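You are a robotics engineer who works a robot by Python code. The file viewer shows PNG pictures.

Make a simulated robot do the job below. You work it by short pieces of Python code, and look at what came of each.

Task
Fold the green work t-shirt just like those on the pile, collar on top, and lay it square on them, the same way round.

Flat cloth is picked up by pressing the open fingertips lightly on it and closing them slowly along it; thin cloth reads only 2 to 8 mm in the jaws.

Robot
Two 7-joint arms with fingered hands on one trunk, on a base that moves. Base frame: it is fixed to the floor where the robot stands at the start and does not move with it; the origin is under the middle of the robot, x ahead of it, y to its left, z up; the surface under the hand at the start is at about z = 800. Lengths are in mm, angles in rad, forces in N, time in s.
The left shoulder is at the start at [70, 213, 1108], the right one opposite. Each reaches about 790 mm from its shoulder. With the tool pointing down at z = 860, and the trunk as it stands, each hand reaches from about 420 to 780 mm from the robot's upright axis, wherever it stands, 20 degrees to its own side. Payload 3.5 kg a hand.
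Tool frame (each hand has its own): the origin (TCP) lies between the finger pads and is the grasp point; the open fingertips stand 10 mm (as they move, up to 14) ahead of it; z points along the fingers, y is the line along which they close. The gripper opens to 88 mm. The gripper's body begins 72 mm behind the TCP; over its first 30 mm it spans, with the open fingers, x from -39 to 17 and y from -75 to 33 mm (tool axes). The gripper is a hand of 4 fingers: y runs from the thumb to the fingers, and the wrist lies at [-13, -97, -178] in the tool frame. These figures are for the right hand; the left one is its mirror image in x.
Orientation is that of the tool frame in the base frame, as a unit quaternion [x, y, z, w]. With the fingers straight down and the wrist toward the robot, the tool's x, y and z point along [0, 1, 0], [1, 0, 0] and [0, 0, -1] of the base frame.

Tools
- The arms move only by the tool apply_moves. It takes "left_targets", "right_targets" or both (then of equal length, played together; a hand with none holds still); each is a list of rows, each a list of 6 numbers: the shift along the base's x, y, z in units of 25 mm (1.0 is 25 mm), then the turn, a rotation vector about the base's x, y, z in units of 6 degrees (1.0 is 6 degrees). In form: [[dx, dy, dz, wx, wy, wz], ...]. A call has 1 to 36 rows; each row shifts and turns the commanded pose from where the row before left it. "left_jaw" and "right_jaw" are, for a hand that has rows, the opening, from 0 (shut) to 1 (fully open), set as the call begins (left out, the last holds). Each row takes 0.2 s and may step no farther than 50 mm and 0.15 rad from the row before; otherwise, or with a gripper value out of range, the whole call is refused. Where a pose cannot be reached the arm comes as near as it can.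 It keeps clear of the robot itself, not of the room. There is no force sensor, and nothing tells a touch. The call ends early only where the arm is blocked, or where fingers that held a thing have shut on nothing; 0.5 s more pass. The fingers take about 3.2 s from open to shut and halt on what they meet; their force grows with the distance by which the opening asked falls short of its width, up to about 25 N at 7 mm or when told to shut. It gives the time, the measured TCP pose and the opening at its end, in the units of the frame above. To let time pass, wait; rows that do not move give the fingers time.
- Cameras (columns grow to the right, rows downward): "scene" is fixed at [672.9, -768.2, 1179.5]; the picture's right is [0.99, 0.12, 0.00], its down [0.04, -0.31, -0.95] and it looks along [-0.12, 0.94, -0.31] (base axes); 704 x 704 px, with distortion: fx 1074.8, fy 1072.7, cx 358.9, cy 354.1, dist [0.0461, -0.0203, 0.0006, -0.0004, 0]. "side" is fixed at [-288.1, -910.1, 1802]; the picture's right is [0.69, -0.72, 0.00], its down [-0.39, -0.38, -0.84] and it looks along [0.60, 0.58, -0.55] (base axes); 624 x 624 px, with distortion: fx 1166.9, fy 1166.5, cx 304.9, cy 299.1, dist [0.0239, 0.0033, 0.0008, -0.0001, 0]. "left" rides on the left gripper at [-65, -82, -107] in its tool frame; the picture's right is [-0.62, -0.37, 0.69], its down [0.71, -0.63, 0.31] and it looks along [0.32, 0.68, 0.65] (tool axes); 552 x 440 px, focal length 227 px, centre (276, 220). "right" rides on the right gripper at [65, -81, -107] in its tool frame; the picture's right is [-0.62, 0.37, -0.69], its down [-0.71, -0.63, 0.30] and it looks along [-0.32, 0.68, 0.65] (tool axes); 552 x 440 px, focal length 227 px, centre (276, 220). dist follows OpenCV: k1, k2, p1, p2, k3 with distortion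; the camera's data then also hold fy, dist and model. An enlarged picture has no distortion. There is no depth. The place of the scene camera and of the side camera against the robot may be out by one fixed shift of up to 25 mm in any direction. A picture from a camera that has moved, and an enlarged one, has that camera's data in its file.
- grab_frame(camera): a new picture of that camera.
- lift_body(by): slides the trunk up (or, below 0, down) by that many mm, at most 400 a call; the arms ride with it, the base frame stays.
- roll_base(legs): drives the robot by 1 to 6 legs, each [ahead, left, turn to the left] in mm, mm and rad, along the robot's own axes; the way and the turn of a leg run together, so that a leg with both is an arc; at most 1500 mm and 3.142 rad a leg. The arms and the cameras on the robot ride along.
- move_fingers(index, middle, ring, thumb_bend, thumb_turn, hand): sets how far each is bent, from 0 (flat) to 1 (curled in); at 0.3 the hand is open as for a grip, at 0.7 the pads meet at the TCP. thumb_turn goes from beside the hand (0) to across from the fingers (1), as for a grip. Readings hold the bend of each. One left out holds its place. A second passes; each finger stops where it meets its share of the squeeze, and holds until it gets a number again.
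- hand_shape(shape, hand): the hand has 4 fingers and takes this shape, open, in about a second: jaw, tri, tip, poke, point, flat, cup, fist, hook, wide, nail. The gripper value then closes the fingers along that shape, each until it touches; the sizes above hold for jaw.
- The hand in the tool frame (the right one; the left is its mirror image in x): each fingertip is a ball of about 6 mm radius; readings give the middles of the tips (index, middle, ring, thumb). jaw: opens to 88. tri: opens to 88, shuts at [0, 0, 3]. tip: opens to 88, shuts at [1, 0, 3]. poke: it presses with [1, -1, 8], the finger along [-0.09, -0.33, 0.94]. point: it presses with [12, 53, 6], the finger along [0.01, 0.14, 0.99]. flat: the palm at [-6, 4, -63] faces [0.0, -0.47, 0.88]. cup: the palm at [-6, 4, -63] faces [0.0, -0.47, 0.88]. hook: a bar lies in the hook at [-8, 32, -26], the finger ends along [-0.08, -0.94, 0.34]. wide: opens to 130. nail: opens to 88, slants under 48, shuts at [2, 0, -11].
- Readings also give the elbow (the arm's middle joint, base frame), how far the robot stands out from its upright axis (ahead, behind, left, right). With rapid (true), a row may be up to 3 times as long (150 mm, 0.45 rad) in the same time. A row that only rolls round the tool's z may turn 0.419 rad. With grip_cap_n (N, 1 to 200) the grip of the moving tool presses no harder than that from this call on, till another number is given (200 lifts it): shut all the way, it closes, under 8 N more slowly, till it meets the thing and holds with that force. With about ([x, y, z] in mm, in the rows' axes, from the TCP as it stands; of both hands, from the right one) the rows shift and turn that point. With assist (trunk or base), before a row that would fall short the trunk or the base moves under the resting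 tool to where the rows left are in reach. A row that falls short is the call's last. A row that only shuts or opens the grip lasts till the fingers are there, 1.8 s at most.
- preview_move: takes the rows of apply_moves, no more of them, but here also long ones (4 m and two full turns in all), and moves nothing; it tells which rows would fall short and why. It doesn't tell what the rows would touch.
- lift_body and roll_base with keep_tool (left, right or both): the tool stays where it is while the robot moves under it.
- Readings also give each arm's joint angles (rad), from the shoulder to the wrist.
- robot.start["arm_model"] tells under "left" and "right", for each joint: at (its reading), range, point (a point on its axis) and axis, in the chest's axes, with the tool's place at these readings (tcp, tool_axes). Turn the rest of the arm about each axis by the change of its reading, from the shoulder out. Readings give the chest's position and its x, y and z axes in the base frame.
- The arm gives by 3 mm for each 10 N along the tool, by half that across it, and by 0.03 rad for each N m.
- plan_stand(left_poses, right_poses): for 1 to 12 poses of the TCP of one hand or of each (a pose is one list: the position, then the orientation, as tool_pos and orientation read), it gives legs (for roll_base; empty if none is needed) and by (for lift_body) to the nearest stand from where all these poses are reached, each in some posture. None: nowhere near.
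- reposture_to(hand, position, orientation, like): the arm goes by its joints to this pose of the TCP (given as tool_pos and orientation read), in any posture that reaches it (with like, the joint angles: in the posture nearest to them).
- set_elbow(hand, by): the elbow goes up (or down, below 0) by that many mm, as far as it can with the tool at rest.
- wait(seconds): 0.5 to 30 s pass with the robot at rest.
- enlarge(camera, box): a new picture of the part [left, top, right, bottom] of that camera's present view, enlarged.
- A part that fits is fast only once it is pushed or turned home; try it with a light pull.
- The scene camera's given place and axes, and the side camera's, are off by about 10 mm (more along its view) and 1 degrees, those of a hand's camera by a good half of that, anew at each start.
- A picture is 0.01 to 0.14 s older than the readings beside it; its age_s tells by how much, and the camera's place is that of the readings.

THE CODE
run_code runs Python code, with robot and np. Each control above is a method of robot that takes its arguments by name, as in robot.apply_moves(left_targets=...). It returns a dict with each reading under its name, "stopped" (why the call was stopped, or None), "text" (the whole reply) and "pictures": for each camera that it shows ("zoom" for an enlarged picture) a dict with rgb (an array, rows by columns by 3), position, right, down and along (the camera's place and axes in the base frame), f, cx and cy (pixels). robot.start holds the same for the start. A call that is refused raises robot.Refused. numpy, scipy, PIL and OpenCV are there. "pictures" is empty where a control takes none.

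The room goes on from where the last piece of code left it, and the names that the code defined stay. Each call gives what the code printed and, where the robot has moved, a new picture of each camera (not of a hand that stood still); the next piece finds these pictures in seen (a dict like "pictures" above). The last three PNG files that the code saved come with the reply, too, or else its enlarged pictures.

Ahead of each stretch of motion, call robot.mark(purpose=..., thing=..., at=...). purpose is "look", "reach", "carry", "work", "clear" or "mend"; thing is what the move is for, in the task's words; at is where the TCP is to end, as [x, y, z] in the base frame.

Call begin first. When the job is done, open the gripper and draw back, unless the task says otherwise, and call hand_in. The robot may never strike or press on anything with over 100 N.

Request:
begin()

```text
The code runs in /workdir/runs/start0.
clock: 0.0
left_tool_pos: [459.2, 86.7, 1026.7]
left_orientation: [0.707, 0.708, -0.001, -0.004]
left_gripper_width: 87.6
left_shape: jaw
left_bend: [0.3, 0.3, 0.3, 0.3, 0.97]
left_fingertips: [[-4.9, 49.0, 2.0], [9.4, 50.3, 3.1], [22.9, 49.6, 0.0], [-0.2, -51.0, 0.4]]
left_joint angles: [2.641, 0.319, 0.927, 2.136, 0.946, -0.096, 0.141]
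left_elbow: [223.0, 283.0, 1351.9]
right_tool_pos: [478.8, -292.1, 1018.5]
right_orientation: [0.706, 0.708, -0.001, -0.003]
right_gripper_width: 87.6
right_shape: jaw
right_bend: [0.3, 0.3, 0.3, 0.3, 0.97]
right_fingertips: [[5.0, 48.6, 2.1], [-9.0, 50.3, 3.7], [-22.6, 49.7, -0.2], [-1.0, -50.6, 1.5]]
right_joint angles: [2.623, 1.028, 0.84, 2.08, 1.143, -0.005, -0.595]
right_elbow: [171.9, -453.9, 1247.0]
trunk travel left (down, up): [-671.0, 169.0]
robot x, y, heading: [1.9, 0.9, -0.003]
stands out: [540.0, 260.0, 350.0, 530.0]
chest position: [2.6, -1.2, 1108.2]
chest axes: [[1.0, 0.0, -0.0026], [0.0, 1.0, 0.001], [0.0026, -0.001, 1.0]]
at 0 s; pictures: scene, right, left, side
```

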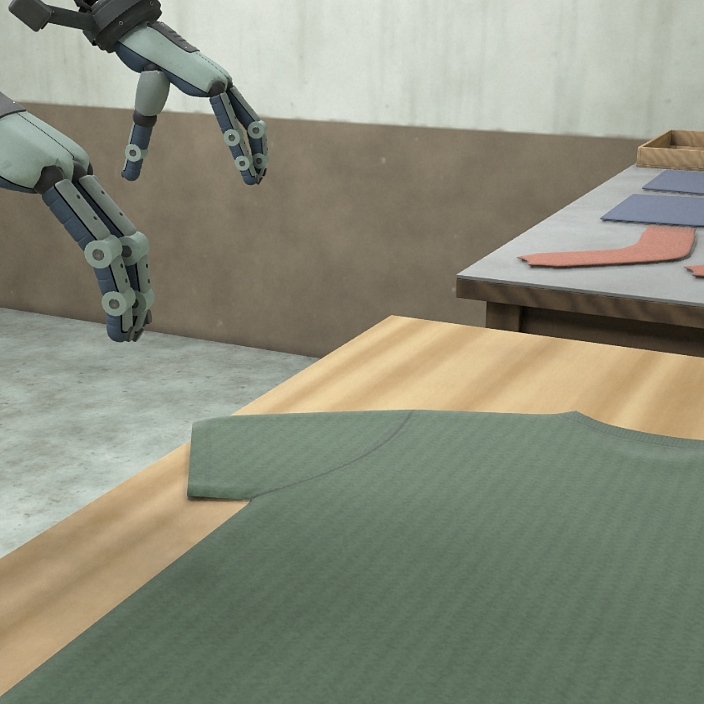

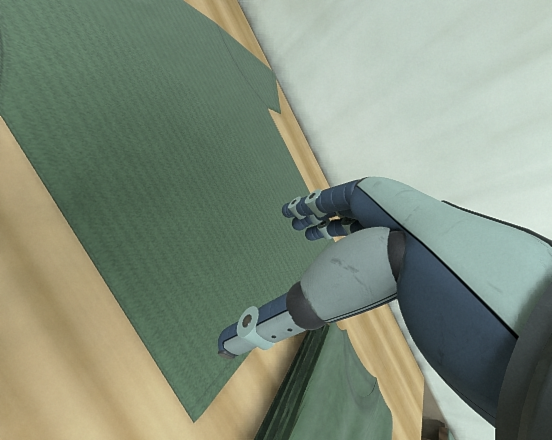

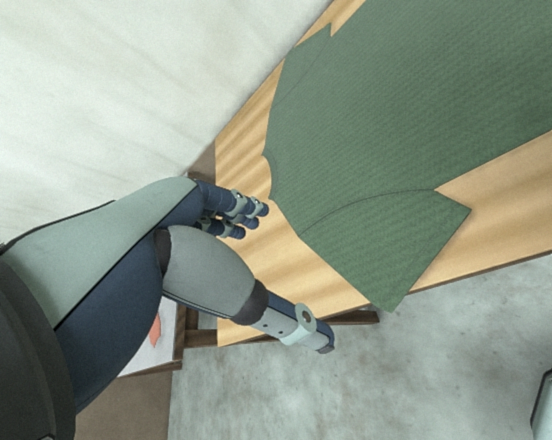

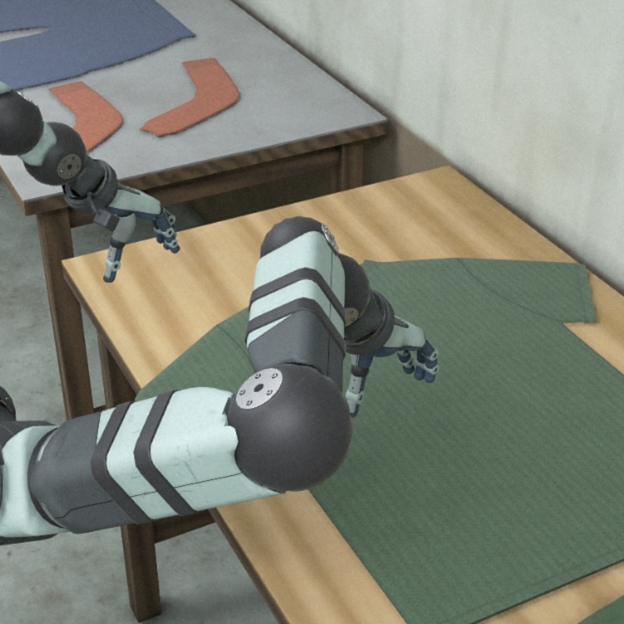

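```python
import numpy as np, cv2, json
from PIL import Image
st=robot.start
print(st.keys())
for k,p in st['pictures'].items():
    print(k,{a:(b if a!='rgb' else b.shape) for a,b in p.items()})
print(st['arm_model'])
for k in ['right','left']:
    Image.fromarray(st['pictures'][k]['rgb']).resize((1104,880),Image.LANCZOS).save(f'{k}0.png')
```

```text
dict_keys(['stopped', 'text', 'clock', 'left_tool_pos', 'left_orientation', 'left_gripper_width', 'left_shape', 'left_bend', 'left_fingertips', 'left_joint angles', 'left_elbow', 'right_tool_pos', 'right_orientation', 'right_gripper_width', 'right_shape', 'right_bend', 'right_fingertips', 'right_joint angles', 'right_elbow', 'trunk travel left (down, up)', 'robot x, y, heading', 'stands out', 'chest position', 'chest axes', 'pictures', 'arm_model'])
scene {'position': array([ 672.9, -768.2, 1179.5]), 'right': array([0.9926, 0.1215, 0.    ]), 'down': array([ 0.0379, -0.3096, -0.9501]), 'along': array([-0.1154,  0.9431, -0.312 ]), 'f': 1074.8, 'cx': 358.9, 'cy': 354.1, 'fy': 1072.7, 'dist': array([ 0.0461, -0.0203,  0.0006, -0.0004,  0.    ]), 'model': 'radial', 'age_s': 0.03, 'rgb': (704, 704, 3)}
right {'position': array([ 398. , -226.8, 1126.8]), 'right': array([ 0.3737, -0.6201,  0.6897]), 'down': array([-0.6308, -0.7151, -0.3011]), 'along': array([ 0.68  , -0.3225, -0.6585]), 'f': 227.2, 'cx': 276.0, 'cy': 220.0, 'age_s': 0.055, 'rgb': (440, 552, 3)}
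left {'position': array([ 379.4,   21.5, 1133.1]), 'right': array([-0.3718, -0.6174, -0.6932]), 'down': array([-0.633 ,  0.7148, -0.2972]), 'along': array([ 0.6789,  0.3284, -0.6566]), 'f': 227.2, 'cx': 276.0, 'cy': 220.0, 'age_s': 0.041, 'rgb': (440, 552, 3)}
side {'position': array([-288.1, -910.1, 1802. ]), 'right': array([ 0.6935, -0.7205,  0.    ]), 'down': array([-0.3939, -0.3792, -0.8373]), 'along': array([ 0.6033,  0.5806, -0.5468]), 'f': 1166.9, 'cx': 304.9, 'cy': 299.1, 'fy': 1166.5, 'dist': array([ 0.0239,  0.0033,  0.0008, -0.0001,  0.    ]), 'model': 'radial', 'age_s': 0.034, 'rgb': (624, 624, 3)}
{'left': {'at': [2.64033, 0.31887, 0.92607, 2.13541, 0.94684, -0.09617, 0.14085], 'range': [[-1.15192, 2.96706], [-0.40143, 2.56563], [-2.56563, 2.56563], [0.03491, 2.51327], [-1.46608, 1.46608], [-2.00713, 2.00713], [-3.00197, 3.00197]], 'point': [[67.2, 146.5, 0.2], [67.2, 214.0, 0.1], [107.4, 241.8, 73.9], [219.9, 284.8, 244.2], [308.4, 101.3, 152.2], [357.1, 100.6, 98.8], [390.2, 100.8, 54.8]], 'axis': [[0.0, -1.0, 0.001], [-0.8782, 0.0005, 0.4783], [-0.4541, -0.3143, -0.8337], [0.6118, 0.5702, -0.5483], [0.7302, -0.1407, 0.6686], [-0.1107, -0.99, -0.0874], [-0.601, -0.0033, 0.7992]], 'slides': [False, False, False, False, False, False, False], 'tcp': [453.9, 88.7, -79.2], 'tool_axes': [[-0.0015, 1.0, 0.0031], [1.0, 0.0015, -0.001], [-0.001, 0.0031, -1.0]]}, 'right': {'at': [2.62288, 1.02782, 0.83881, 2.07991, 1.14267, -0.00541, -0.59568], 'range': [[-1.15192, 2.96706], [-0.40143, 2.56563], [-2.56563, 2.56563], [0.03491, 2.51327], [-1.46608, 1.46608], [-2.00713, 2.00713], [-3.00197, 3.00197]], 'point': [[67.2, -144.3, 0.5], [67.2, -211.8, 0.5], [89.7, -287.6, 40.4], [168.3, -453.2, 139.9], [333.1, -302.6, 149.0], [376.9, -302.7, 91.4], [409.9, -302.7, 47.5]], 'axis':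 [[0.0, -1.0, 0.001], [0.8697, -0.0005, -0.4936], [0.255, -0.8557, 0.4502], [-0.3645, 0.3462, 0.8645], [-0.6592, 0.5598, -0.5021], [-0.4471, -0.8286, -0.3369], [0.6011, 0.0006, -0.7992]], 'slides': [False, False, False, False, False, False, False], 'tcp': [473.6, -290.1, -86.5], 'tool_axes': [[-0.0015, 1.0, -0.0004], [1.0, 0.0015, -0.0009], [-0.0009, -0.0004, -1.0]]}}
at 0 s; pictures: right0.png, left0.png
```

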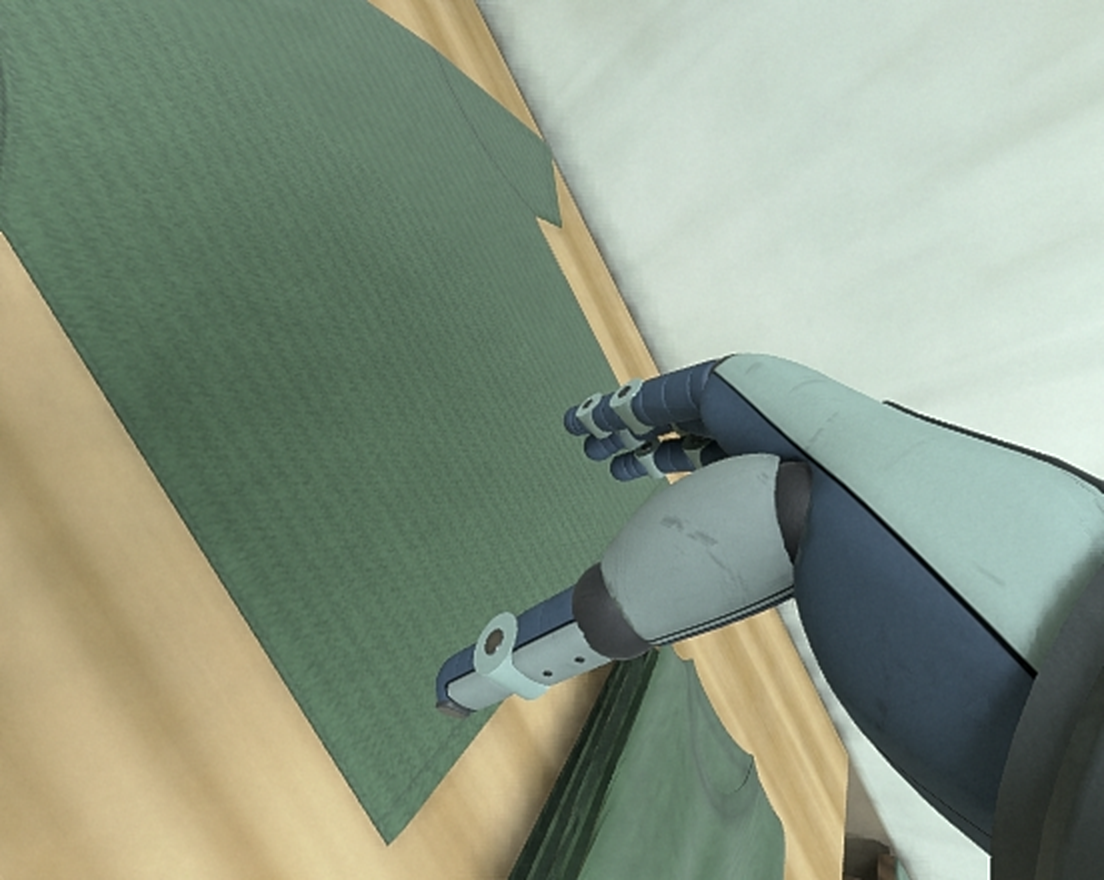

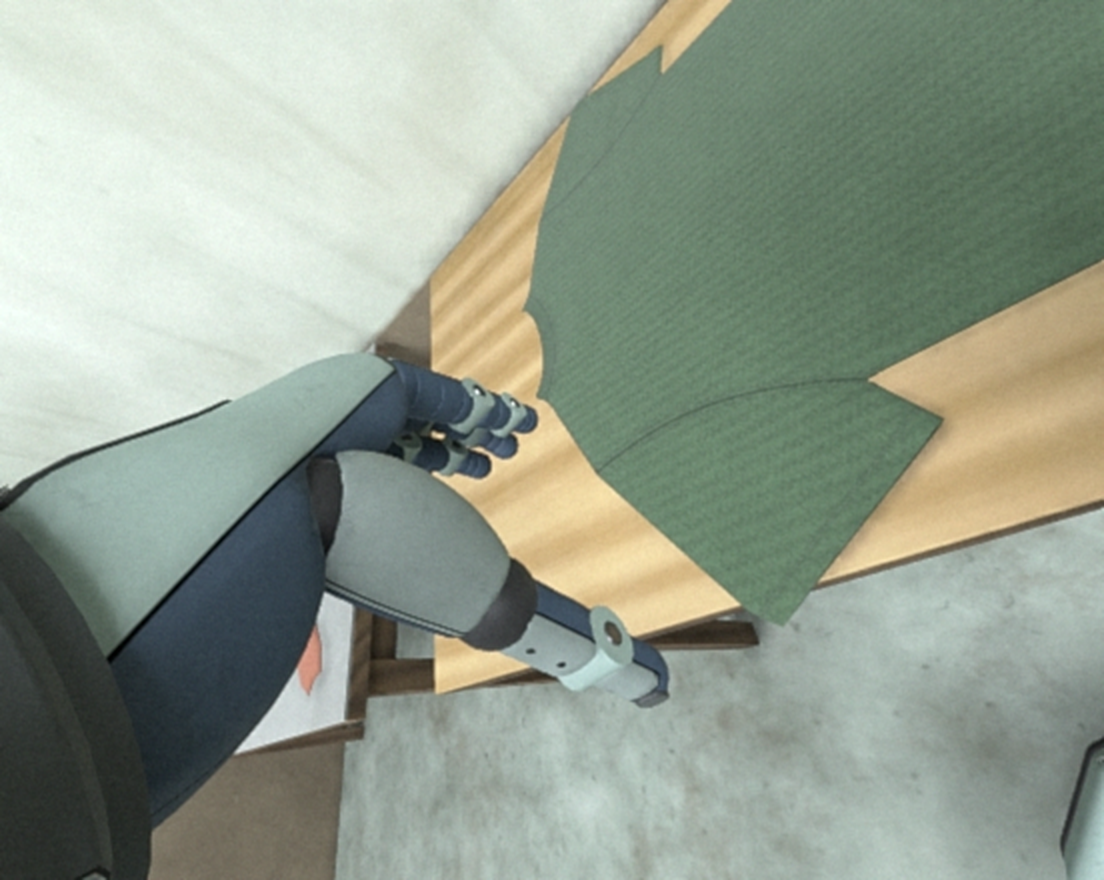

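```python
from PIL import ImageDraw
def proj(p,P):
    P=np.asarray(P,float); d=P-np.asarray(p['position'])
    x=d@np.asarray(p['right']); y=d@np.asarray(p['down']); z=d@np.asarray(p['along'])
    z=np.where(z<1e-3,np.nan,z)
    a=x/z;b=y/z
    if 'dist' in p and p['dist'] is not None:
        k1,k2,p1,p2,k3=p['dist']; r2=a*a+b*b
        f=1+k1*r2+k2*r2*r2+k3*r2**3
        f=np.where(r2>0.6,np.nan,f)
        a,b=a*f+2*p1*a*b+p2*(r2+2*a*a), b*f+p1*(r2+2*b*b)+2*p2*a*b
    return np.stack([p['f']*a+p['cx'],p.get('fy',p['f'])*b+p['cy']],-1)
def ray(p,uv):
    u,v=uv
    a=(u-p['cx'])/p['f']; b=(v-p['cy'])/p.get('fy',p['f'])
    if 'dist' in p and p['dist'] is not None:
        K=np.eye(3); a,b=cv2.undistortPoints(np.array([[[a,b]]],float),K,np.array(p['dist'],float))[0,0]
    d=a*np.asarray(p['right'])+b*np.asarray(p['down'])+np.asarray(p['along'])
    return np.asarray(p['position'],float),d/np.linalg.norm(d)
def hit(p,uv,z=800):
    o,d=ray(p,uv); return o+d*(z-o[2])/d[2]
def tri(*obs):
    A=np.zeros((3,3));b=np.zeros(3)
    for p,uv in obs:
        o,d=ray(p,uv);M=np.eye(3)-np.outer(d,d);A+=M;b+=M@o
    X=np.linalg.solve(A,b)
    return X,[np.linalg.norm(np.cross(X-ray(p,uv)[0],ray(p,uv)[1])) for p,uv in obs]
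def top(p,xr=(250,1300),yr=(-1100,500),s=0.7,z=800,grid=100):
    # picture: up = +x, left = +y
    W=int((yr[1]-yr[0])*s);H=int((xr[1]-xr[0])*s)
    Y,X=np.meshgrid(yr[1]-np.arange(W)/s,xr[1]-np.arange(H)/s)
    uv=proj(p,np.stack([X,Y,np.full_like(X,z)],-1)); uv=np.nan_to_num(uv,nan=-1e4).astype(np.float32)
    im=Image.fromarray(cv2.remap(p['rgb'],uv[...,0],uv[...,1],cv2.INTER_CUBIC))
    if grid:
        d=ImageDraw.Draw(im,'RGBA')
        for x in range(int(np.ceil(xr[0]/grid)*grid),int(xr[1]),grid):
            d.line([(0,(xr[1]-x)*s),(W,(xr[1]-x)*s)],fill=(255,255,255,60)); d.text((2,(xr[1]-x)*s),str(x),fill=(255,0,0))
        for y in range(int(np.ceil(yr[0]/grid)*grid),int(yr[1]),grid):
            d.line([((yr[1]-y)*s,0),((yr[1]-y)*s,H)],fill=(255,255,255,60)); d.text(((yr[1]-y)*s+2,2),str(y),fill=(255,0,0))
    return im
P0=st['pictures']
top(P0['right']).save('tr.png'); top(P0['left']).save('tl.png'); top(P0['side']).save('ts.png')
```

```text
at 0 s; pictures: tr.png, tl.png, ts.png
```

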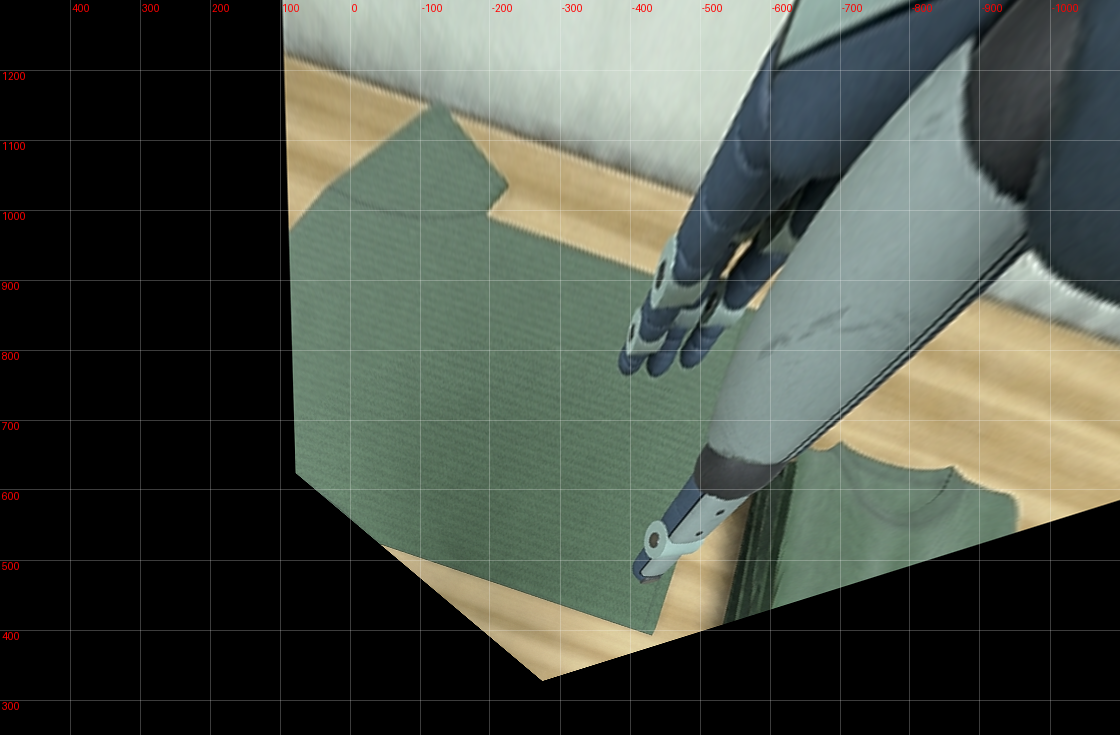

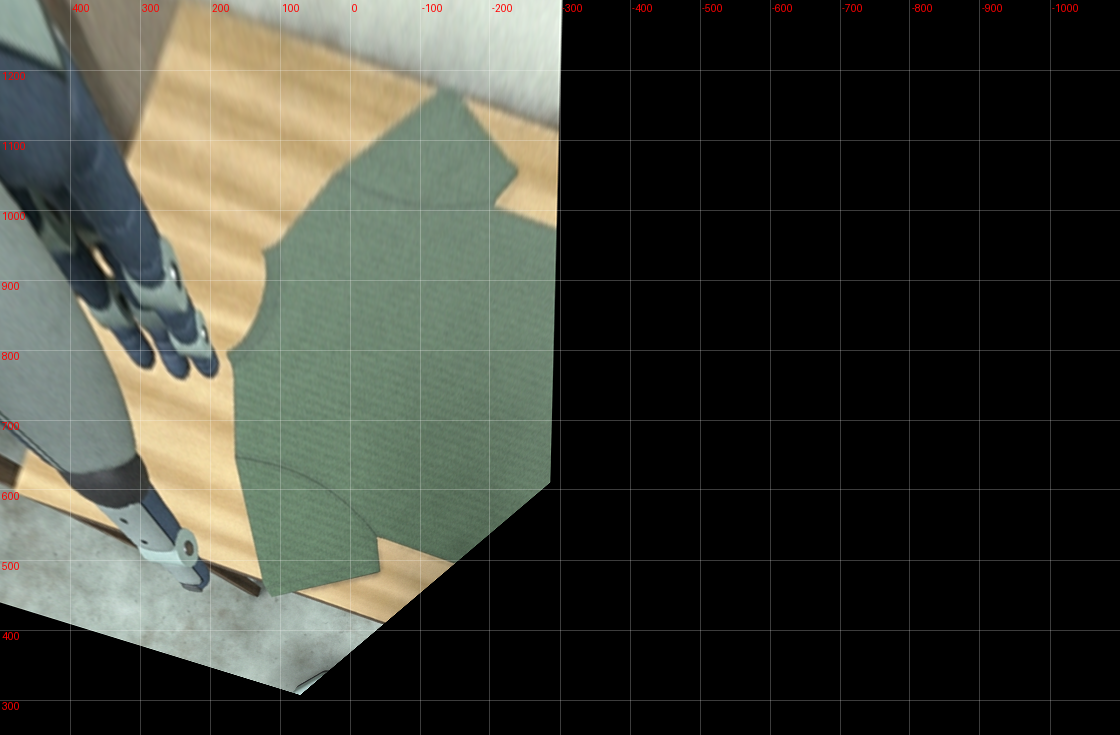

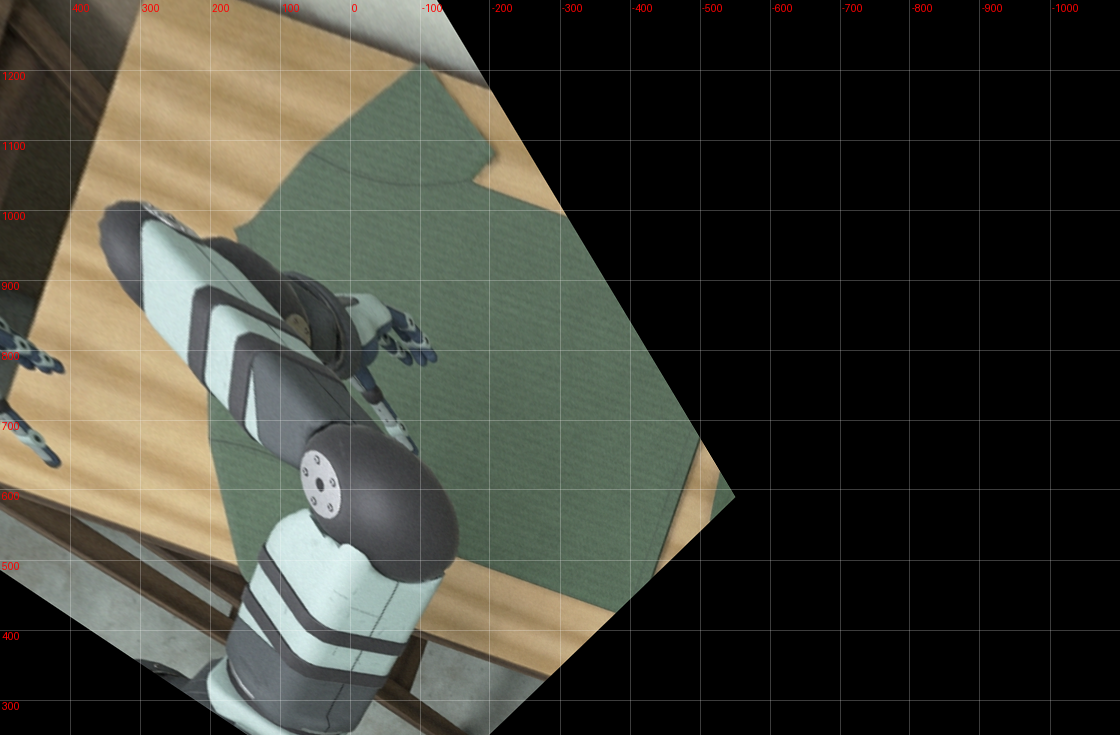

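```python
z1=robot.enlarge(camera='right',box=[240,290,440,440])
z2=robot.enlarge(camera='scene',box=[504,360,704,520])
z3=robot.enlarge(camera='side',box=[484,520,624,624])
print(z1['text'])
```

```text
2.76 times; it has an f, cx and cy of its own
at 0 s; pictures: 002_zoom.png, 003_zoom.png, 004_zoom.png
```

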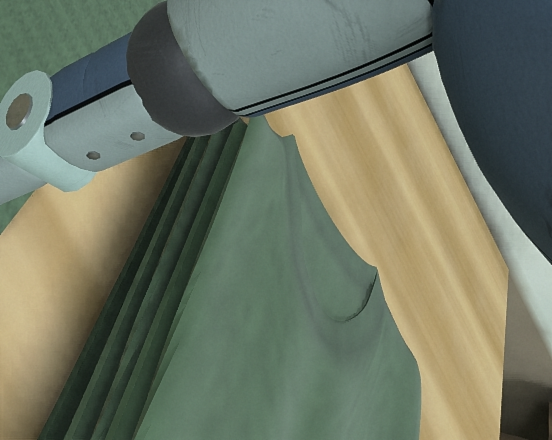

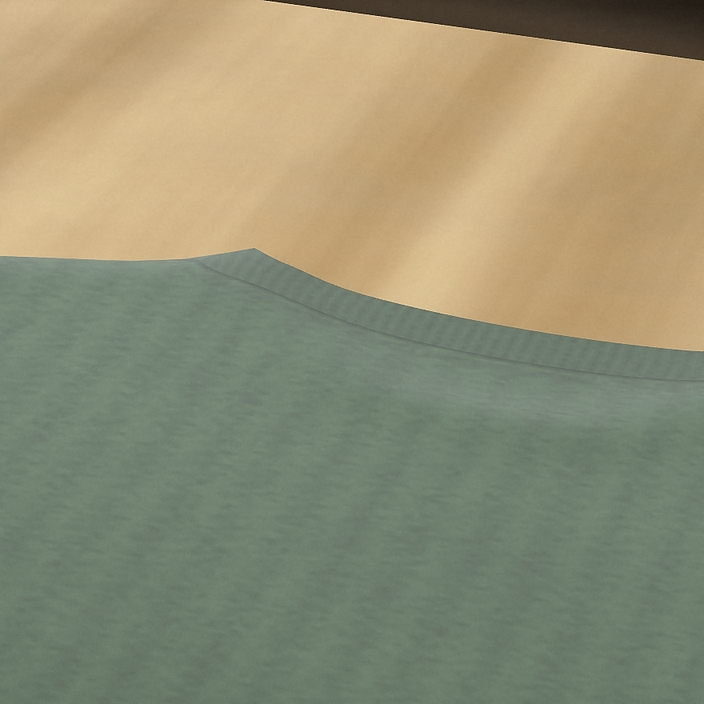

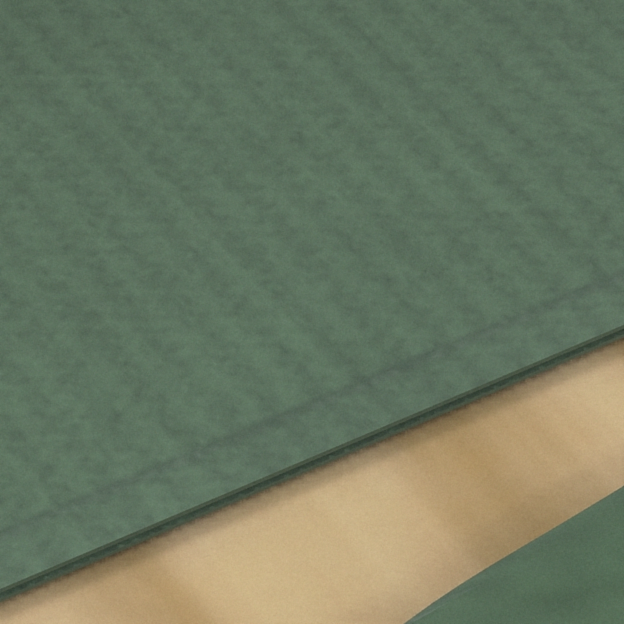

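```python
z1=robot.enlarge(camera='left',box=[400,300,552,440])
z2=robot.enlarge(camera='side',box=[0,324,300,624])
z3=robot.enlarge(camera='left',box=[140,250,420,420])
```

```text
at 0 s; pictures: 005_zoom.png, 006_zoom.png, 007_zoom.png
```

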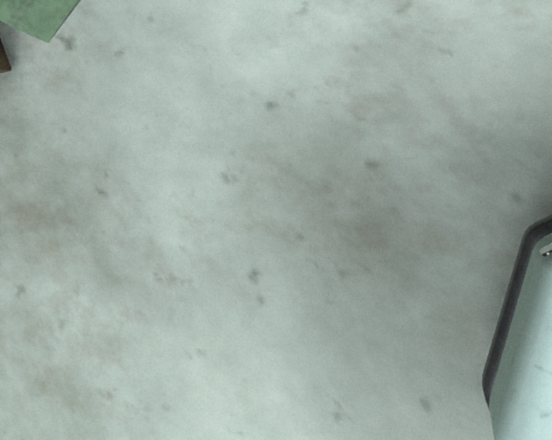

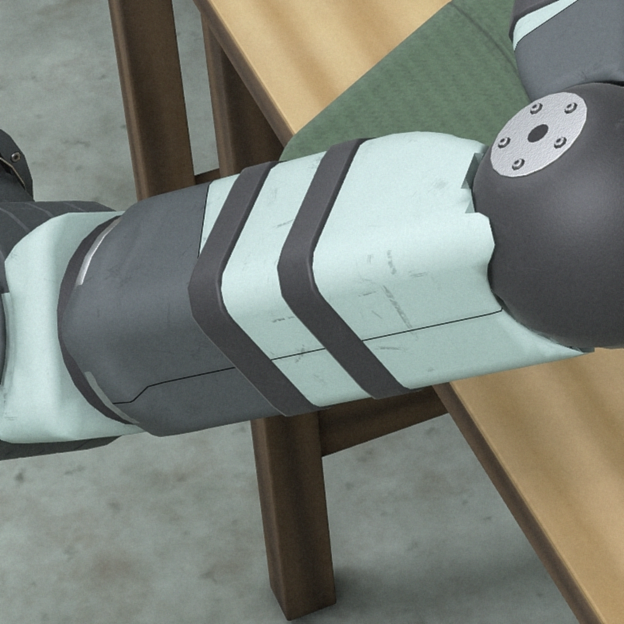

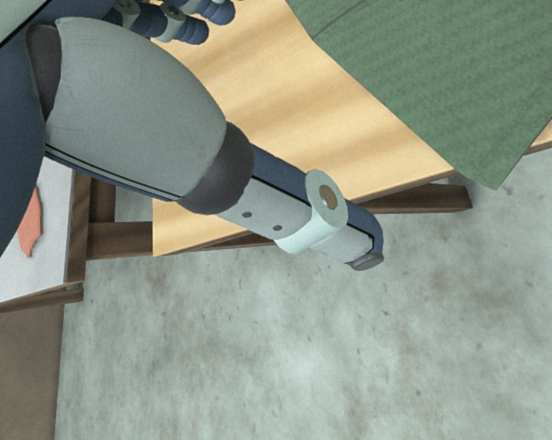

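```python
zb=z1['pictures']['zoom']
for z in (30,100,200): print(z,hit(zb,(525,230),z).round(),hit(zb,(484,395),z).round(),hit(zb,(551,216),z).round())
print('leg',hit(z2['pictures']['zoom'],(287,618),0).round(),hit(z3['pictures']['zoom'],(472,208),0).round())
L,R,S,C=P0['left'],P0['right'],P0['side'],P0['scene']
print('far armpit',tri((L,(331.5,37)),(R,(268.5,108.5))),hit(S,(563,323)))
print('far sleeve low',tri((L,(330.5,23)),(R,(281,113.5))),hit(S,(596,322)))
print('near armpit',tri((L,(434.5,190)),(C,(249,501))),hit(L,(434.5,190)),hit(C,(249,501)))
print('near sleeve low',tri((L,(472,209)),(C,(188,497))),hit(L,(472,209)),hit(C,(188,497)))
print('near sleeve tip',tri((L,(393,313)),(C,(192,422))),hit(L,(393,313)),hit(C,(192,422)))
print('collar',tri((L,(270,199)),(C,(576,411))),hit(L,(270,199)),hit(C,(576,411)))
print('table corner',tri((L,(218,346)),(C,(392,316)),(S,(62,261))),hit(L,(218,346)),hit(C,(392,316)),hit(S,(62,261)))
import inspect
print([m for m in dir(robot) if not m.startswith('_')])
```

```text
30 [257.  77.  30.] [178. 206.  30.] [258.  52.  30.]
100 [265.  73. 100.] [191. 194. 100.] [265.  50. 100.]
200 [276.  68. 200.] [209. 177. 200.] [276.  47. 200.]
leg [629. 432.   0.] [609. 400.   0.]
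far armpit (array([ 982.63255314, -197.53798841,  809.23653518]), [np.float64(1.4088280224040615), np.float64(1.4088280224042466)]) [1041.85857511 -175.0398984   800.        ]
far sleeve low (array([1022.60263663, -227.31382719,  810.91934674]), [np.float64(2.5949527802266568), np.float64(2.5949527802268926)]) [1078.95521071 -209.60899459  800.        ]
near armpit (array([509.890852  , -37.65239305, 822.01077883]), [np.float64(11.453199532438461), np.float64(11.453199532438589)]) [531.61838496 -38.0118754  800.        ] [491.22469617  -5.25704582 800.        ]
near sleeve low (array([464.77642046, -42.11492528, 823.7563252 ]), [np.float64(11.990650056481165), np.float64(11.99065005648117)]) [483.82570035 -42.64367559 800.        ] [440.98445798  -3.86910232 800.        ]
near sleeve tip (array([429.40535566,  97.3967199 , 828.70313954]), [np.float64(11.932066780255774), np.float64(11.932066780255683)]) [446.3968194  110.42155686 800.        ] [400.6420849  154.65201616 800.        ]
collar (array([757.52156119, 162.52050425, 824.6007849 ]), [np.float64(0.4796290149433057), np.float64(0.4796290149433579)]) [786.88454831 173.44832802 800.        ] [763.76918299 228.23300648 800.        ]
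table corner (array([570.84074095, 435.54007693, 840.11672408]), [np.float64(8.804460097747807), np.float64(11.559269063877982), np.float64(17.213683775869985)]) [597.9141125  477.59572231 800.        ] [555.36559209 538.1569448  800.        ] [622.29720423 522.73509686 800.        ]
['Refused', 'start']
at 0 s; pictures: none, as the robot has not moved
```

```python
from scipy.spatial.transform import Rotation as Rot
from scipy.optimize import least_squares
AM=st['arm_model']
def fk(hand,q,all=False):
    m=AM[hand]; R=np.eye(3); t=np.zeros(3); pts=[]
    for i in range(7):
        a=np.array(m['axis'][i]);a/=np.linalg.norm(a); p=np.array(m['point'][i])
        pts.append(R@p+t)
        Ri=Rot.from_rotvec(a*(q[i]-m['at'][i])).as_matrix()
        t=R@(p-Ri@p)+t; R=R@Ri
    T=R@np.array(m['tcp'])+t; A=R@np.array(m['tool_axes']).T
    return (T,A,pts) if all else (T,A)
R0=np.array([[0,1,0],[1,0,0],[0,0,-1]],float).T
def ik(hand,pos,Rm,q0=None):
    m=AM[hand]; lo,hi=np.array(m['range']).T
    q0=np.array(m['at']) if q0 is None else np.clip(q0,lo+0.031,hi-0.031)
    def f(q):
        T,A=fk(hand,q)
        return np.r_[(T-pos),200*Rot.from_matrix(A@Rm.T).as_rotvec(),0.3*(q-q0)]
    r=least_squares(f,q0,bounds=(lo+0.03,hi-0.03),max_nfev=60)
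    return r.x,np.linalg.norm(r.fun[:6])
def ori(yaw=0,tilt=0,roll=0):
    # yaw about z first; then tilt (fingertips swing ahead, +x) and roll (fingertips swing left, +y), degrees
    return (Rot.from_euler('x',roll,degrees=True)*Rot.from_euler('y',-tilt,degrees=True)*Rot.from_euler('z',yaw,degrees=True)).as_matrix()@R0
for h in ('left','right'):
    p=np.array(AM[h]['point']); print(h,np.linalg.norm(p[3]-p[1]),np.linalg.norm(p[5]-p[3]),np.linalg.norm(p[6]-p[5]))
for dz in (-300,-200,-400):
  for yaw,tilt in ((0,0),(0,20),(0,40),(-45,0),(-45,30),(-90,0),(-90,30),(-90,50),(60,0),(90,30)):
    ok=[];q=None
    for x in range(250,900,25):
        q,e=ik('left',np.array([x,230,dz]),ori(yaw,tilt),q)
        if e<1.5: ok.append(x)
    print(dz,yaw,tilt,(min(ok),max(ok),len(ok)) if ok else None)
```

```text
left 296.5041989584633 271.83568566323294 55.06042135690571
right 296.525766165438 261.75648989089075 54.9200327749356
-300 0 0 None
-300 0 20 (400, 775, 15)
-300 0 40 (400, 800, 17)
-300 -45 0 (325, 325, 1)
-300 -45 30 (350, 750, 17)
-300 -90 0 (250, 600, 15)
-300 -90 30 (325, 700, 16)
-300 -90 50 None
-300 60 0 (350, 700, 15)
-300 90 30 (350, 725, 16)
-200 0 0 (425, 750, 14)
-200 0 20 None
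-200 0 40 (475, 825, 15)
-200 -45 0 (350, 700, 15)
-200 -45 30 (425, 425, 1)
-200 -90 0 (275, 625, 15)
-200 -90 30 (375, 725, 15)
-200 -90 50 (400, 750, 15)
-200 60 0 (375, 700, 14)
-200 90 30 (400, 750, 15)
-400 0 0 (275, 700, 12)
-400 0 20 (275, 725, 19)
-400 0 40 (400, 750, 15)
-400 -45 0 (250, 650, 17)
-400 -45 30 (375, 700, 12)
-400 -90 0 (250, 575, 14)
-400 -90 30 (275, 675, 17)
-400 -90 50 (475, 700, 10)
-400 60 0 (250, 650, 17)
-400 90 30 (300, 675, 16)
at 0 s; pictures: none, as the robot has not moved
```

```python
TH=np.radians(-19.0)
RT=Rot.from_euler('z',TH).as_matrix()   # table axes (u,v,z) in base frame
def B(p): return RT@np.asarray(p,float)
def U(p): return RT.T@np.asarray(p,float)
cur=st
LOG=[]
def keep(r,tag=''):
    global cur
    cur=r; LOG.append((tag,r)); return r
def show(r=None):
    r=r or cur
    x,y,h=r['robot x, y, heading']
    print('t',r['clock'],'stopped',r['stopped'],'base uv',U([x,y,0])[:2].round(),'hd',round(np.degrees(h-TH),1),'chest z',r['chest position'][2],'out',r['stands out'])
    for h in ('left','right'):
        Rm=RT.T@Rot.from_quat(r[h+'_orientation']).as_matrix()
        print(' ',h,U(r[h+'_tool_pos']).round(1),'zdir',Rm[:,2].round(3),'ydir',Rm[:,1].round(3),'w',r[h+'_gripper_width'],'q',r[h+'_joint angles'])
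def leg_to(u,v,hd):
    x,y,h=cur['robot x, y, heading']; T=B([u,v,0]); dh=(TH+np.radians(hd))-h
    d=Rot.from_euler('z',-(h+dh/2)).apply(T-np.array([x,y,0]))/np.sinc(dh/2/np.pi)
    return [float(d[0]),float(d[1]),float(dh)]
def tcam(p):
    q=dict(p)
    for k in ('position','right','down','along'): q[k]=U(p[k])
    return q
lg=leg_to(-60,-5,0); print(lg)
robot.mark(purpose='reach',thing='green work t-shirt',at=B([419,-297,1018]).tolist())
r=keep(robot.roll_base(legs=[lg]),'base1'); show(); print(r['pictures'].keys())
```

```text
[-62.01200174491424, 3.6941842688874376, -0.32861255787892263]
t 1.6 stopped None base uv [-62.  -4.] hd -0.3 chest z 1108.1 out [550.0, 260.0, 350.0, 530.0]
  left [ 400.1   80.8 1026. ] zdir [-0.008  0.006 -1.   ] ydir [ 1.     0.001 -0.008] w 87.6 q [2.639, 0.318, 0.925, 2.131, 0.946, -0.099, 0.138]
  right [ 419.9 -298.1 1017.7] zdir [-0.009  0.001 -1.   ] ydir [ 1.     0.001 -0.009] w 87.7 q [2.62, 1.026, 0.838, 2.075, 1.141, -0.007, -0.597]
dict_keys([])
at 2 s; pictures: scene, right, left, side
```

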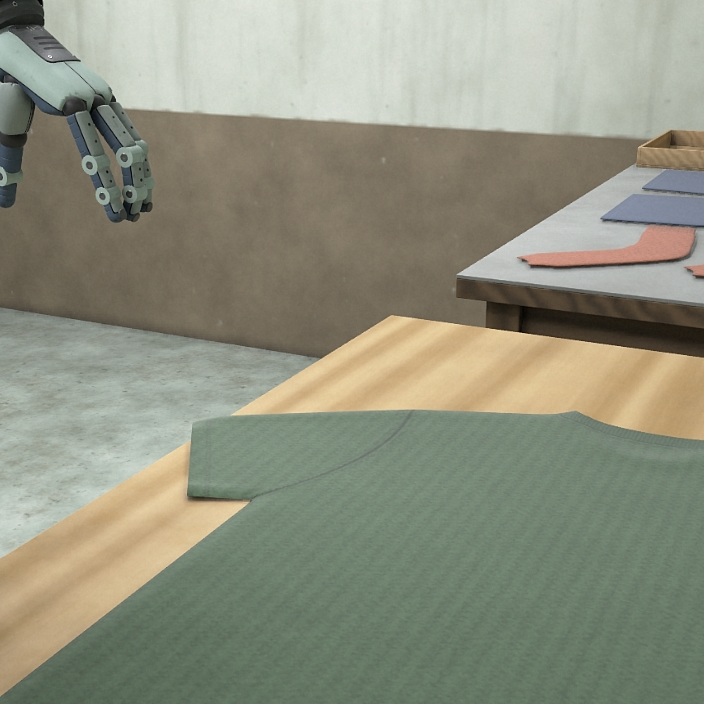

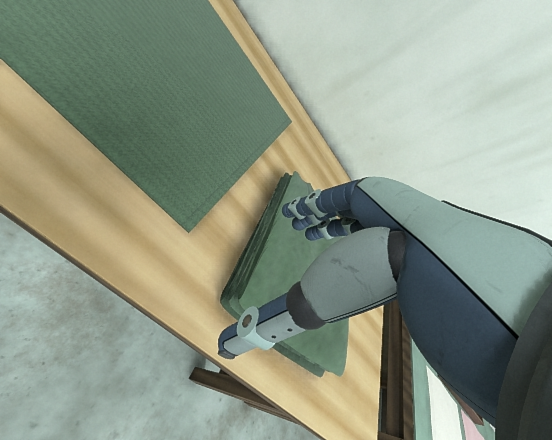

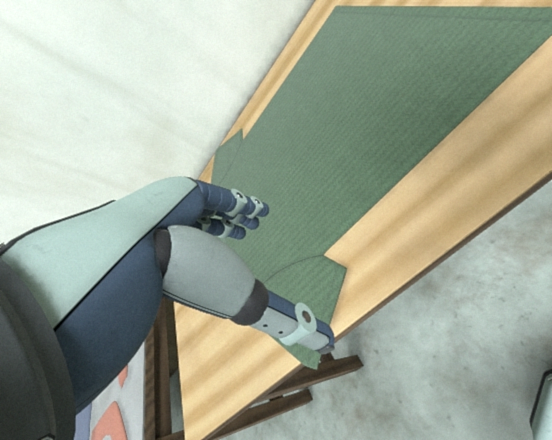

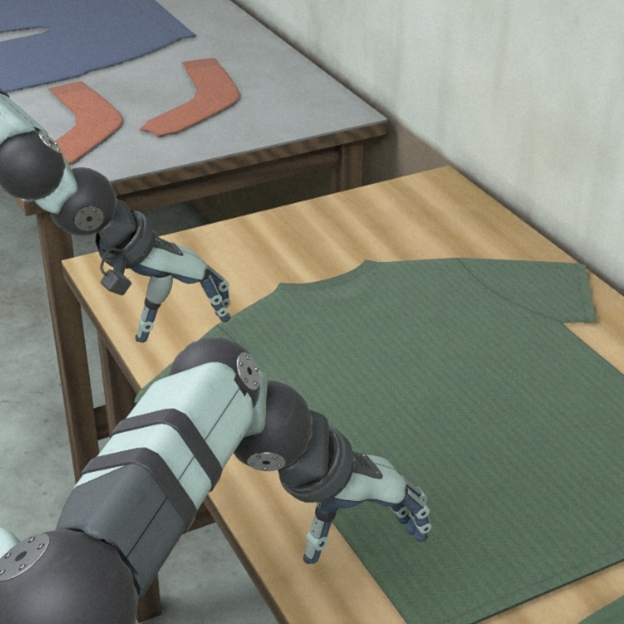

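```python
P1=dict(seen)
Z1=robot.enlarge(camera='right',box=[170,160,400,400])['pictures']['zoom']
Z1b=robot.enlarge(camera='right',box=[200,270,360,398])['pictures']['zoom']
Image.fromarray(Z1['rgb']).resize((Z1['rgb'].shape[1]*2,Z1['rgb'].shape[0]*2),Image.LANCZOS).save('a.png')
Image.fromarray(Z1b['rgb']).resize((1104,880),Image.LANCZOS).save('b.png')
top(tcam(Z1),xr=(350,900),yr=(-800,-200),s=1.6,z=850,grid=50).save('c.png')
print(Z1['rgb'].shape)
```

```text
(440, 552, 3)
at 2 s; pictures: a.png, b.png, c.png
```

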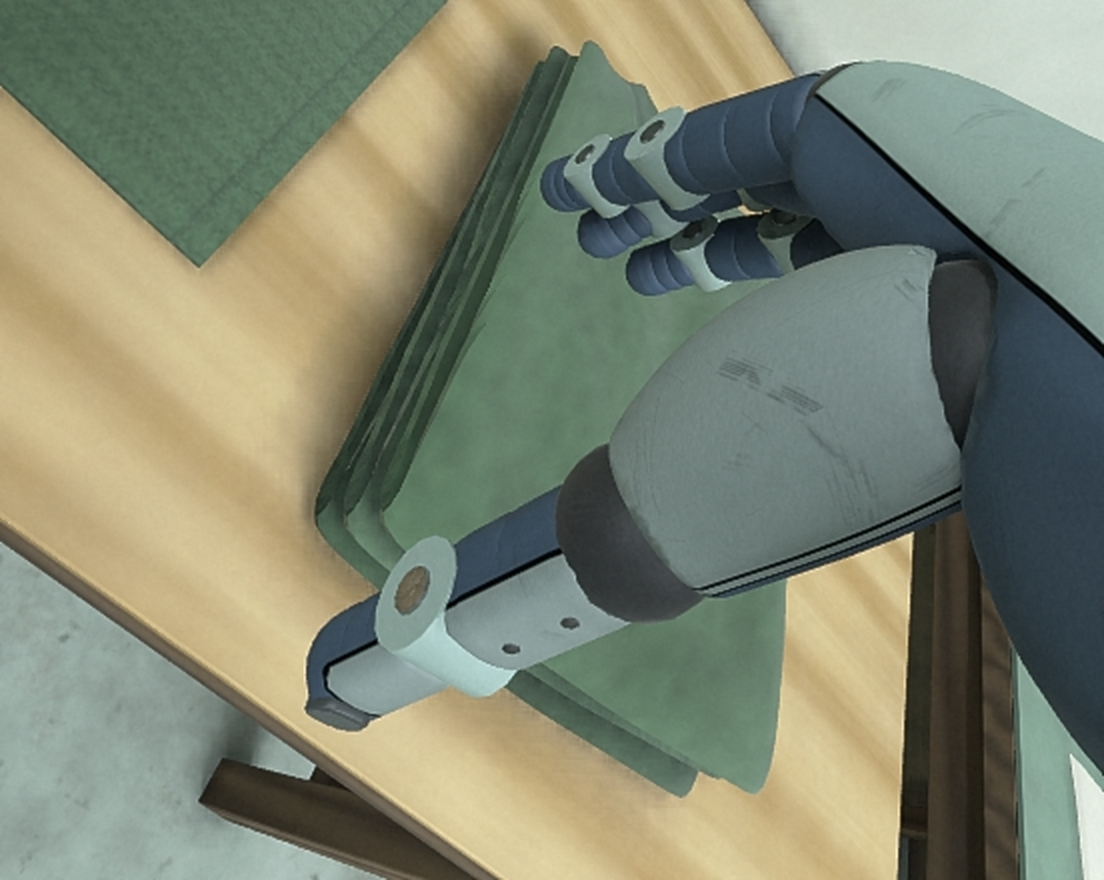

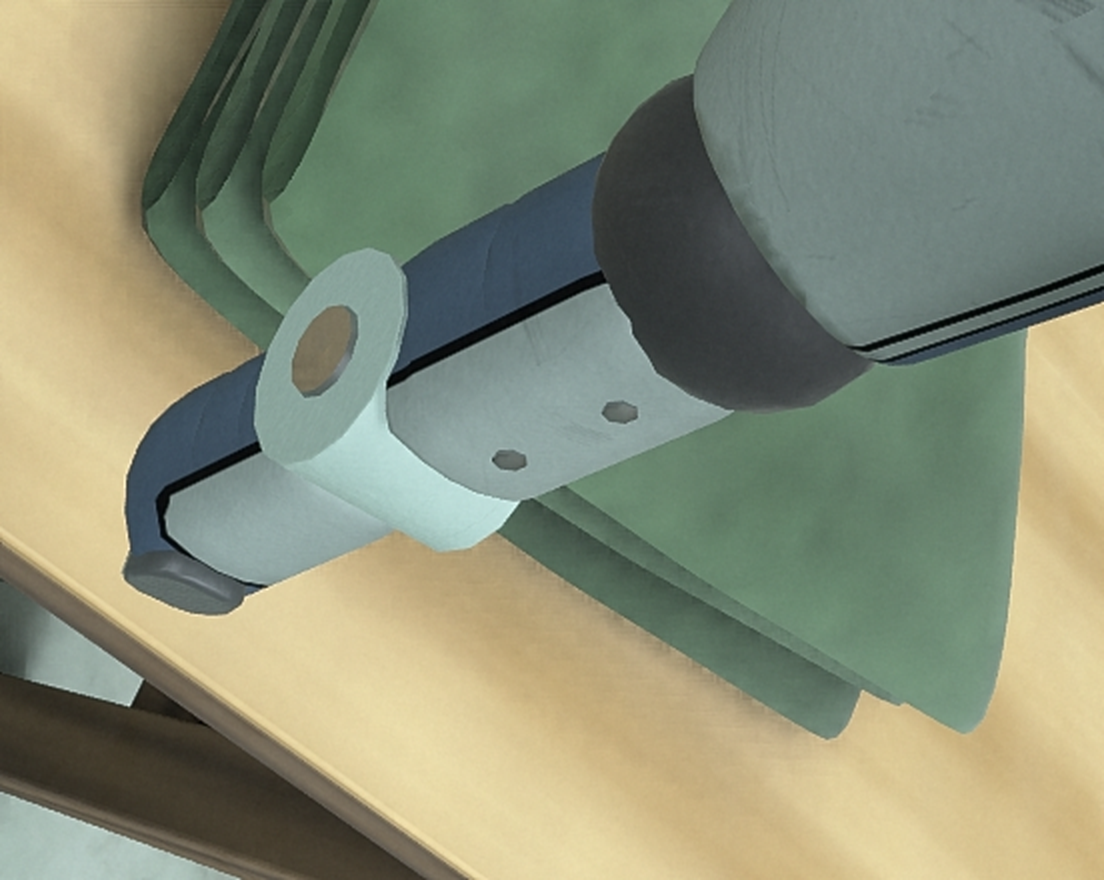

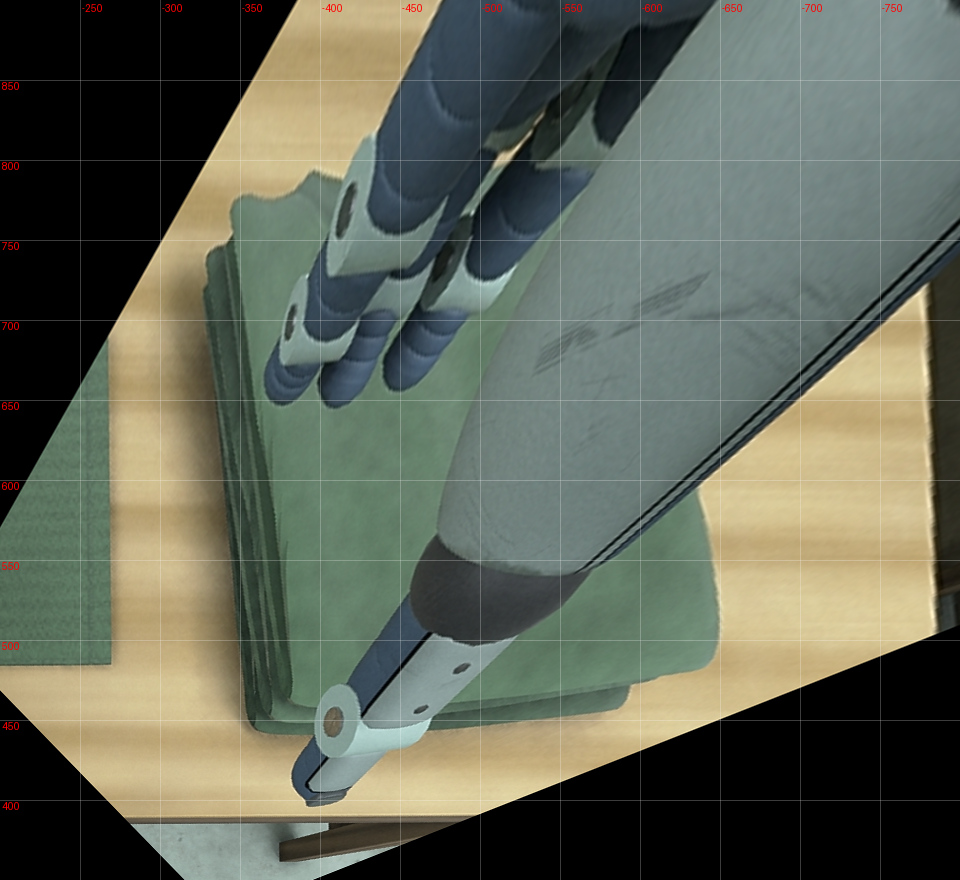

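```python
def crops(items,name,half=14,sc=7,cols=6):
    n=len(items); rows=(n+cols-1)//cols; s=2*half*sc
    M=Image.new('RGB',(cols*(s+4),rows*(s+4)))
    for i,(lab,p,(u,v)) in enumerate(items):
        A=np.array([[1/sc,0,u-half],[0,1/sc,v-half]],float)
        c=cv2.warpAffine(p['rgb'],A,(s,s),flags=cv2.INTER_CUBIC|cv2.WARP_INVERSE_MAP)
        im=Image.fromarray(c); d=ImageDraw.Draw(im)
        d.line([(s/2-10,s/2),(s/2-3,s/2)],fill='red');d.line([(s/2+3,s/2),(s/2+10,s/2)],fill='red');d.line([(s/2,s/2-10),(s/2,s/2-3)],fill='red');d.line([(s/2,s/2+3),(s/2,s/2+10)],fill='red')
        d.text((2,2),f'{lab} {u},{v}',fill='yellow')
        M.paste(im,((i%cols)*(s+4),(i//cols)*(s+4)))
    M.save(name)
CAM={'L0':P0['left'],'R0':P0['right'],'L1':P1['left'],'R1':P1['right'],'S':P1['side'],'C':P1['scene']}
OBS=[('hemN','R0',(194,422)),('hemN','R1',(188.5,233)),('hemF','R1',(291,122)),('hemF','L1',(336,6)),
('apF','R0',(268,108)),('apF','L0',(331,37)),('apF','S',(563,323)),('apF','L1',(242,141)),
('slF','R0',(281,113.5)),('slF','L0',(330.5,22.5)),('slF','S',(596,322)),('slF','L1',(242,127)),
('apN','L0',(434,190)),('apN','L1',(324,255)),('apN','C',(249,501)),
('slN','L0',(471.5,209)),('slN','L1',(347,267.5)),('slN','C',(188,496)),
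('tipN','L0',(393,313)),('tipN','L1',(316,370)),('tipN','C',(192,422)),
('colN','L0',(270,199)),('colN','C',(576,411)),('colN','S',(281,283)),('colF','L0',(262,154)),('colF','S',(365,260)),
('tabN','L0',(218,346)),('tabN','C',(392,316)),('tabN','S',(62,261)),('tabF','L0',(215.5,139)),('tabF','S',(448,166)),
('tipF','S',(585,264)),('shN','L0',(299,235)),('shN','C',(412,410)),('pcL','R0',(346.5,329.5)),('pcR','R0',(376.5,377))]
crops([(a+' '+c,CAM[c],uv) for a,c,uv in OBS],'a.png')
```

```text
at 2 s; pictures: a.png
```

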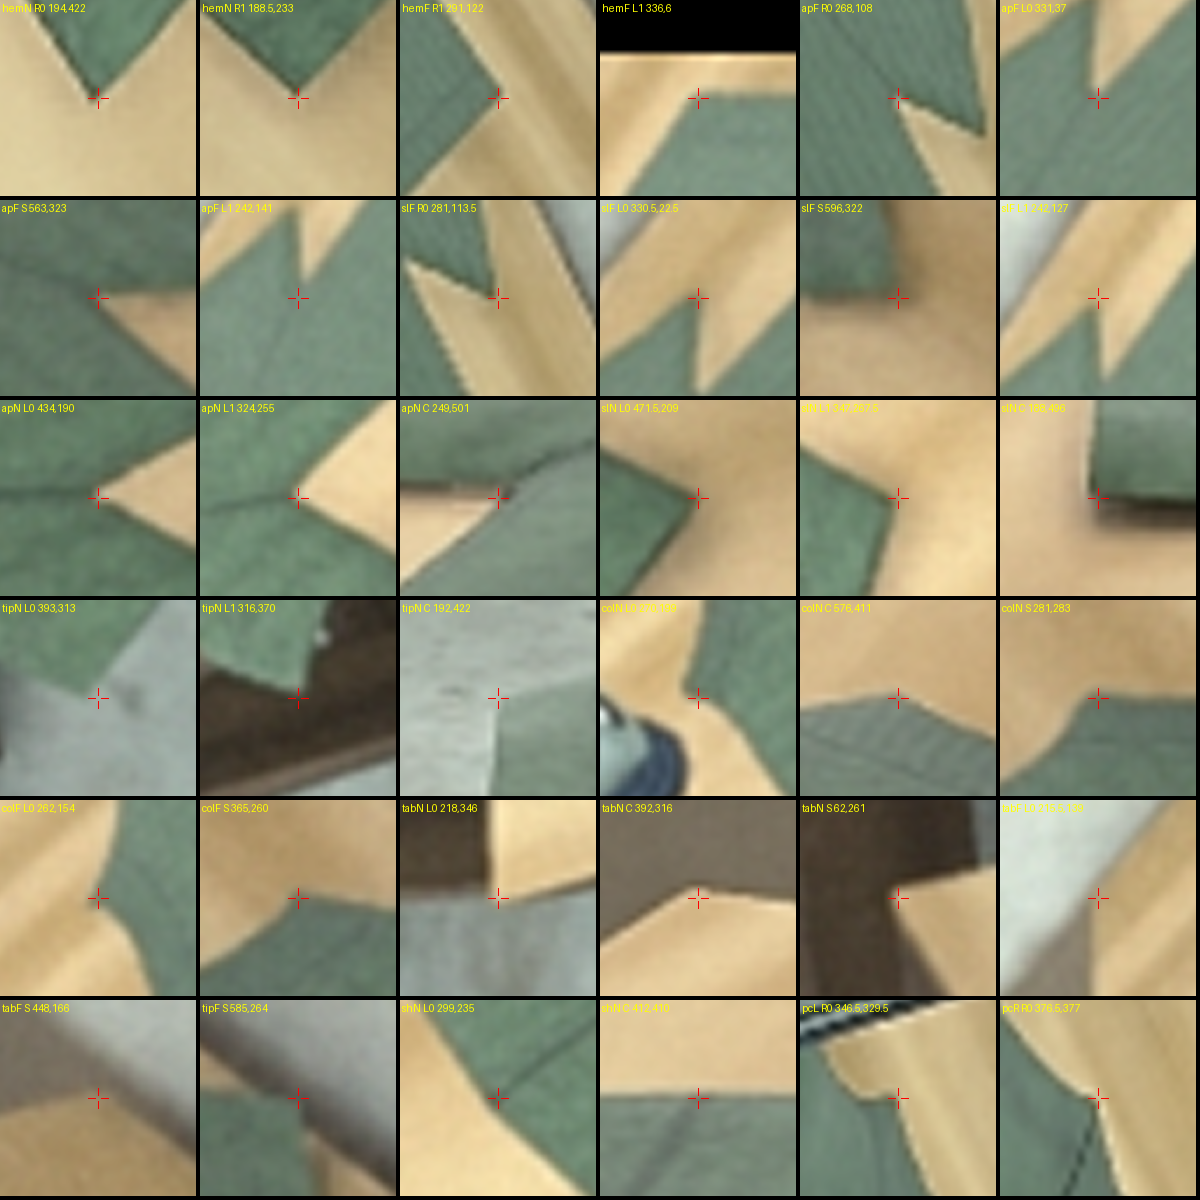

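```python
def tips(r,h):
    Rm=Rot.from_quat(r[h+'_orientation']).as_matrix()
    return np.array(r[h+'_tool_pos'])+np.array(r[h+'_fingertips'])@Rm.T
it=[]
for nm,r_,PP in (('0',st,P0),('1',cur,P1)):
    for c in ('scene','side'):
        for h in ('left','right'):
            T=tips(r_,h)
            for k in (0,3):
                uv=proj(PP[c],T[k])
                if np.all(np.isfinite(uv)) and -20<uv[0]<700 and 0<uv[1]<700: it.append((f'{nm}{c[:2]}{h[0]}{k}',PP[c],tuple(uv.round().astype(int).tolist())))
for h in ('left','right'):
    T=tips(cur,h)
    for k in range(4): it.append((f'H{h[0]}{k}',P1[h],tuple(proj(P1[h],T[k]).round(1).tolist())))
crops(it[:-8],'a.png',half=45,sc=3,cols=4); crops(it[-8:],'b.png',half=20,sc=6,cols=4)
```

```text
at 2 s; pictures: a.png, b.png
```

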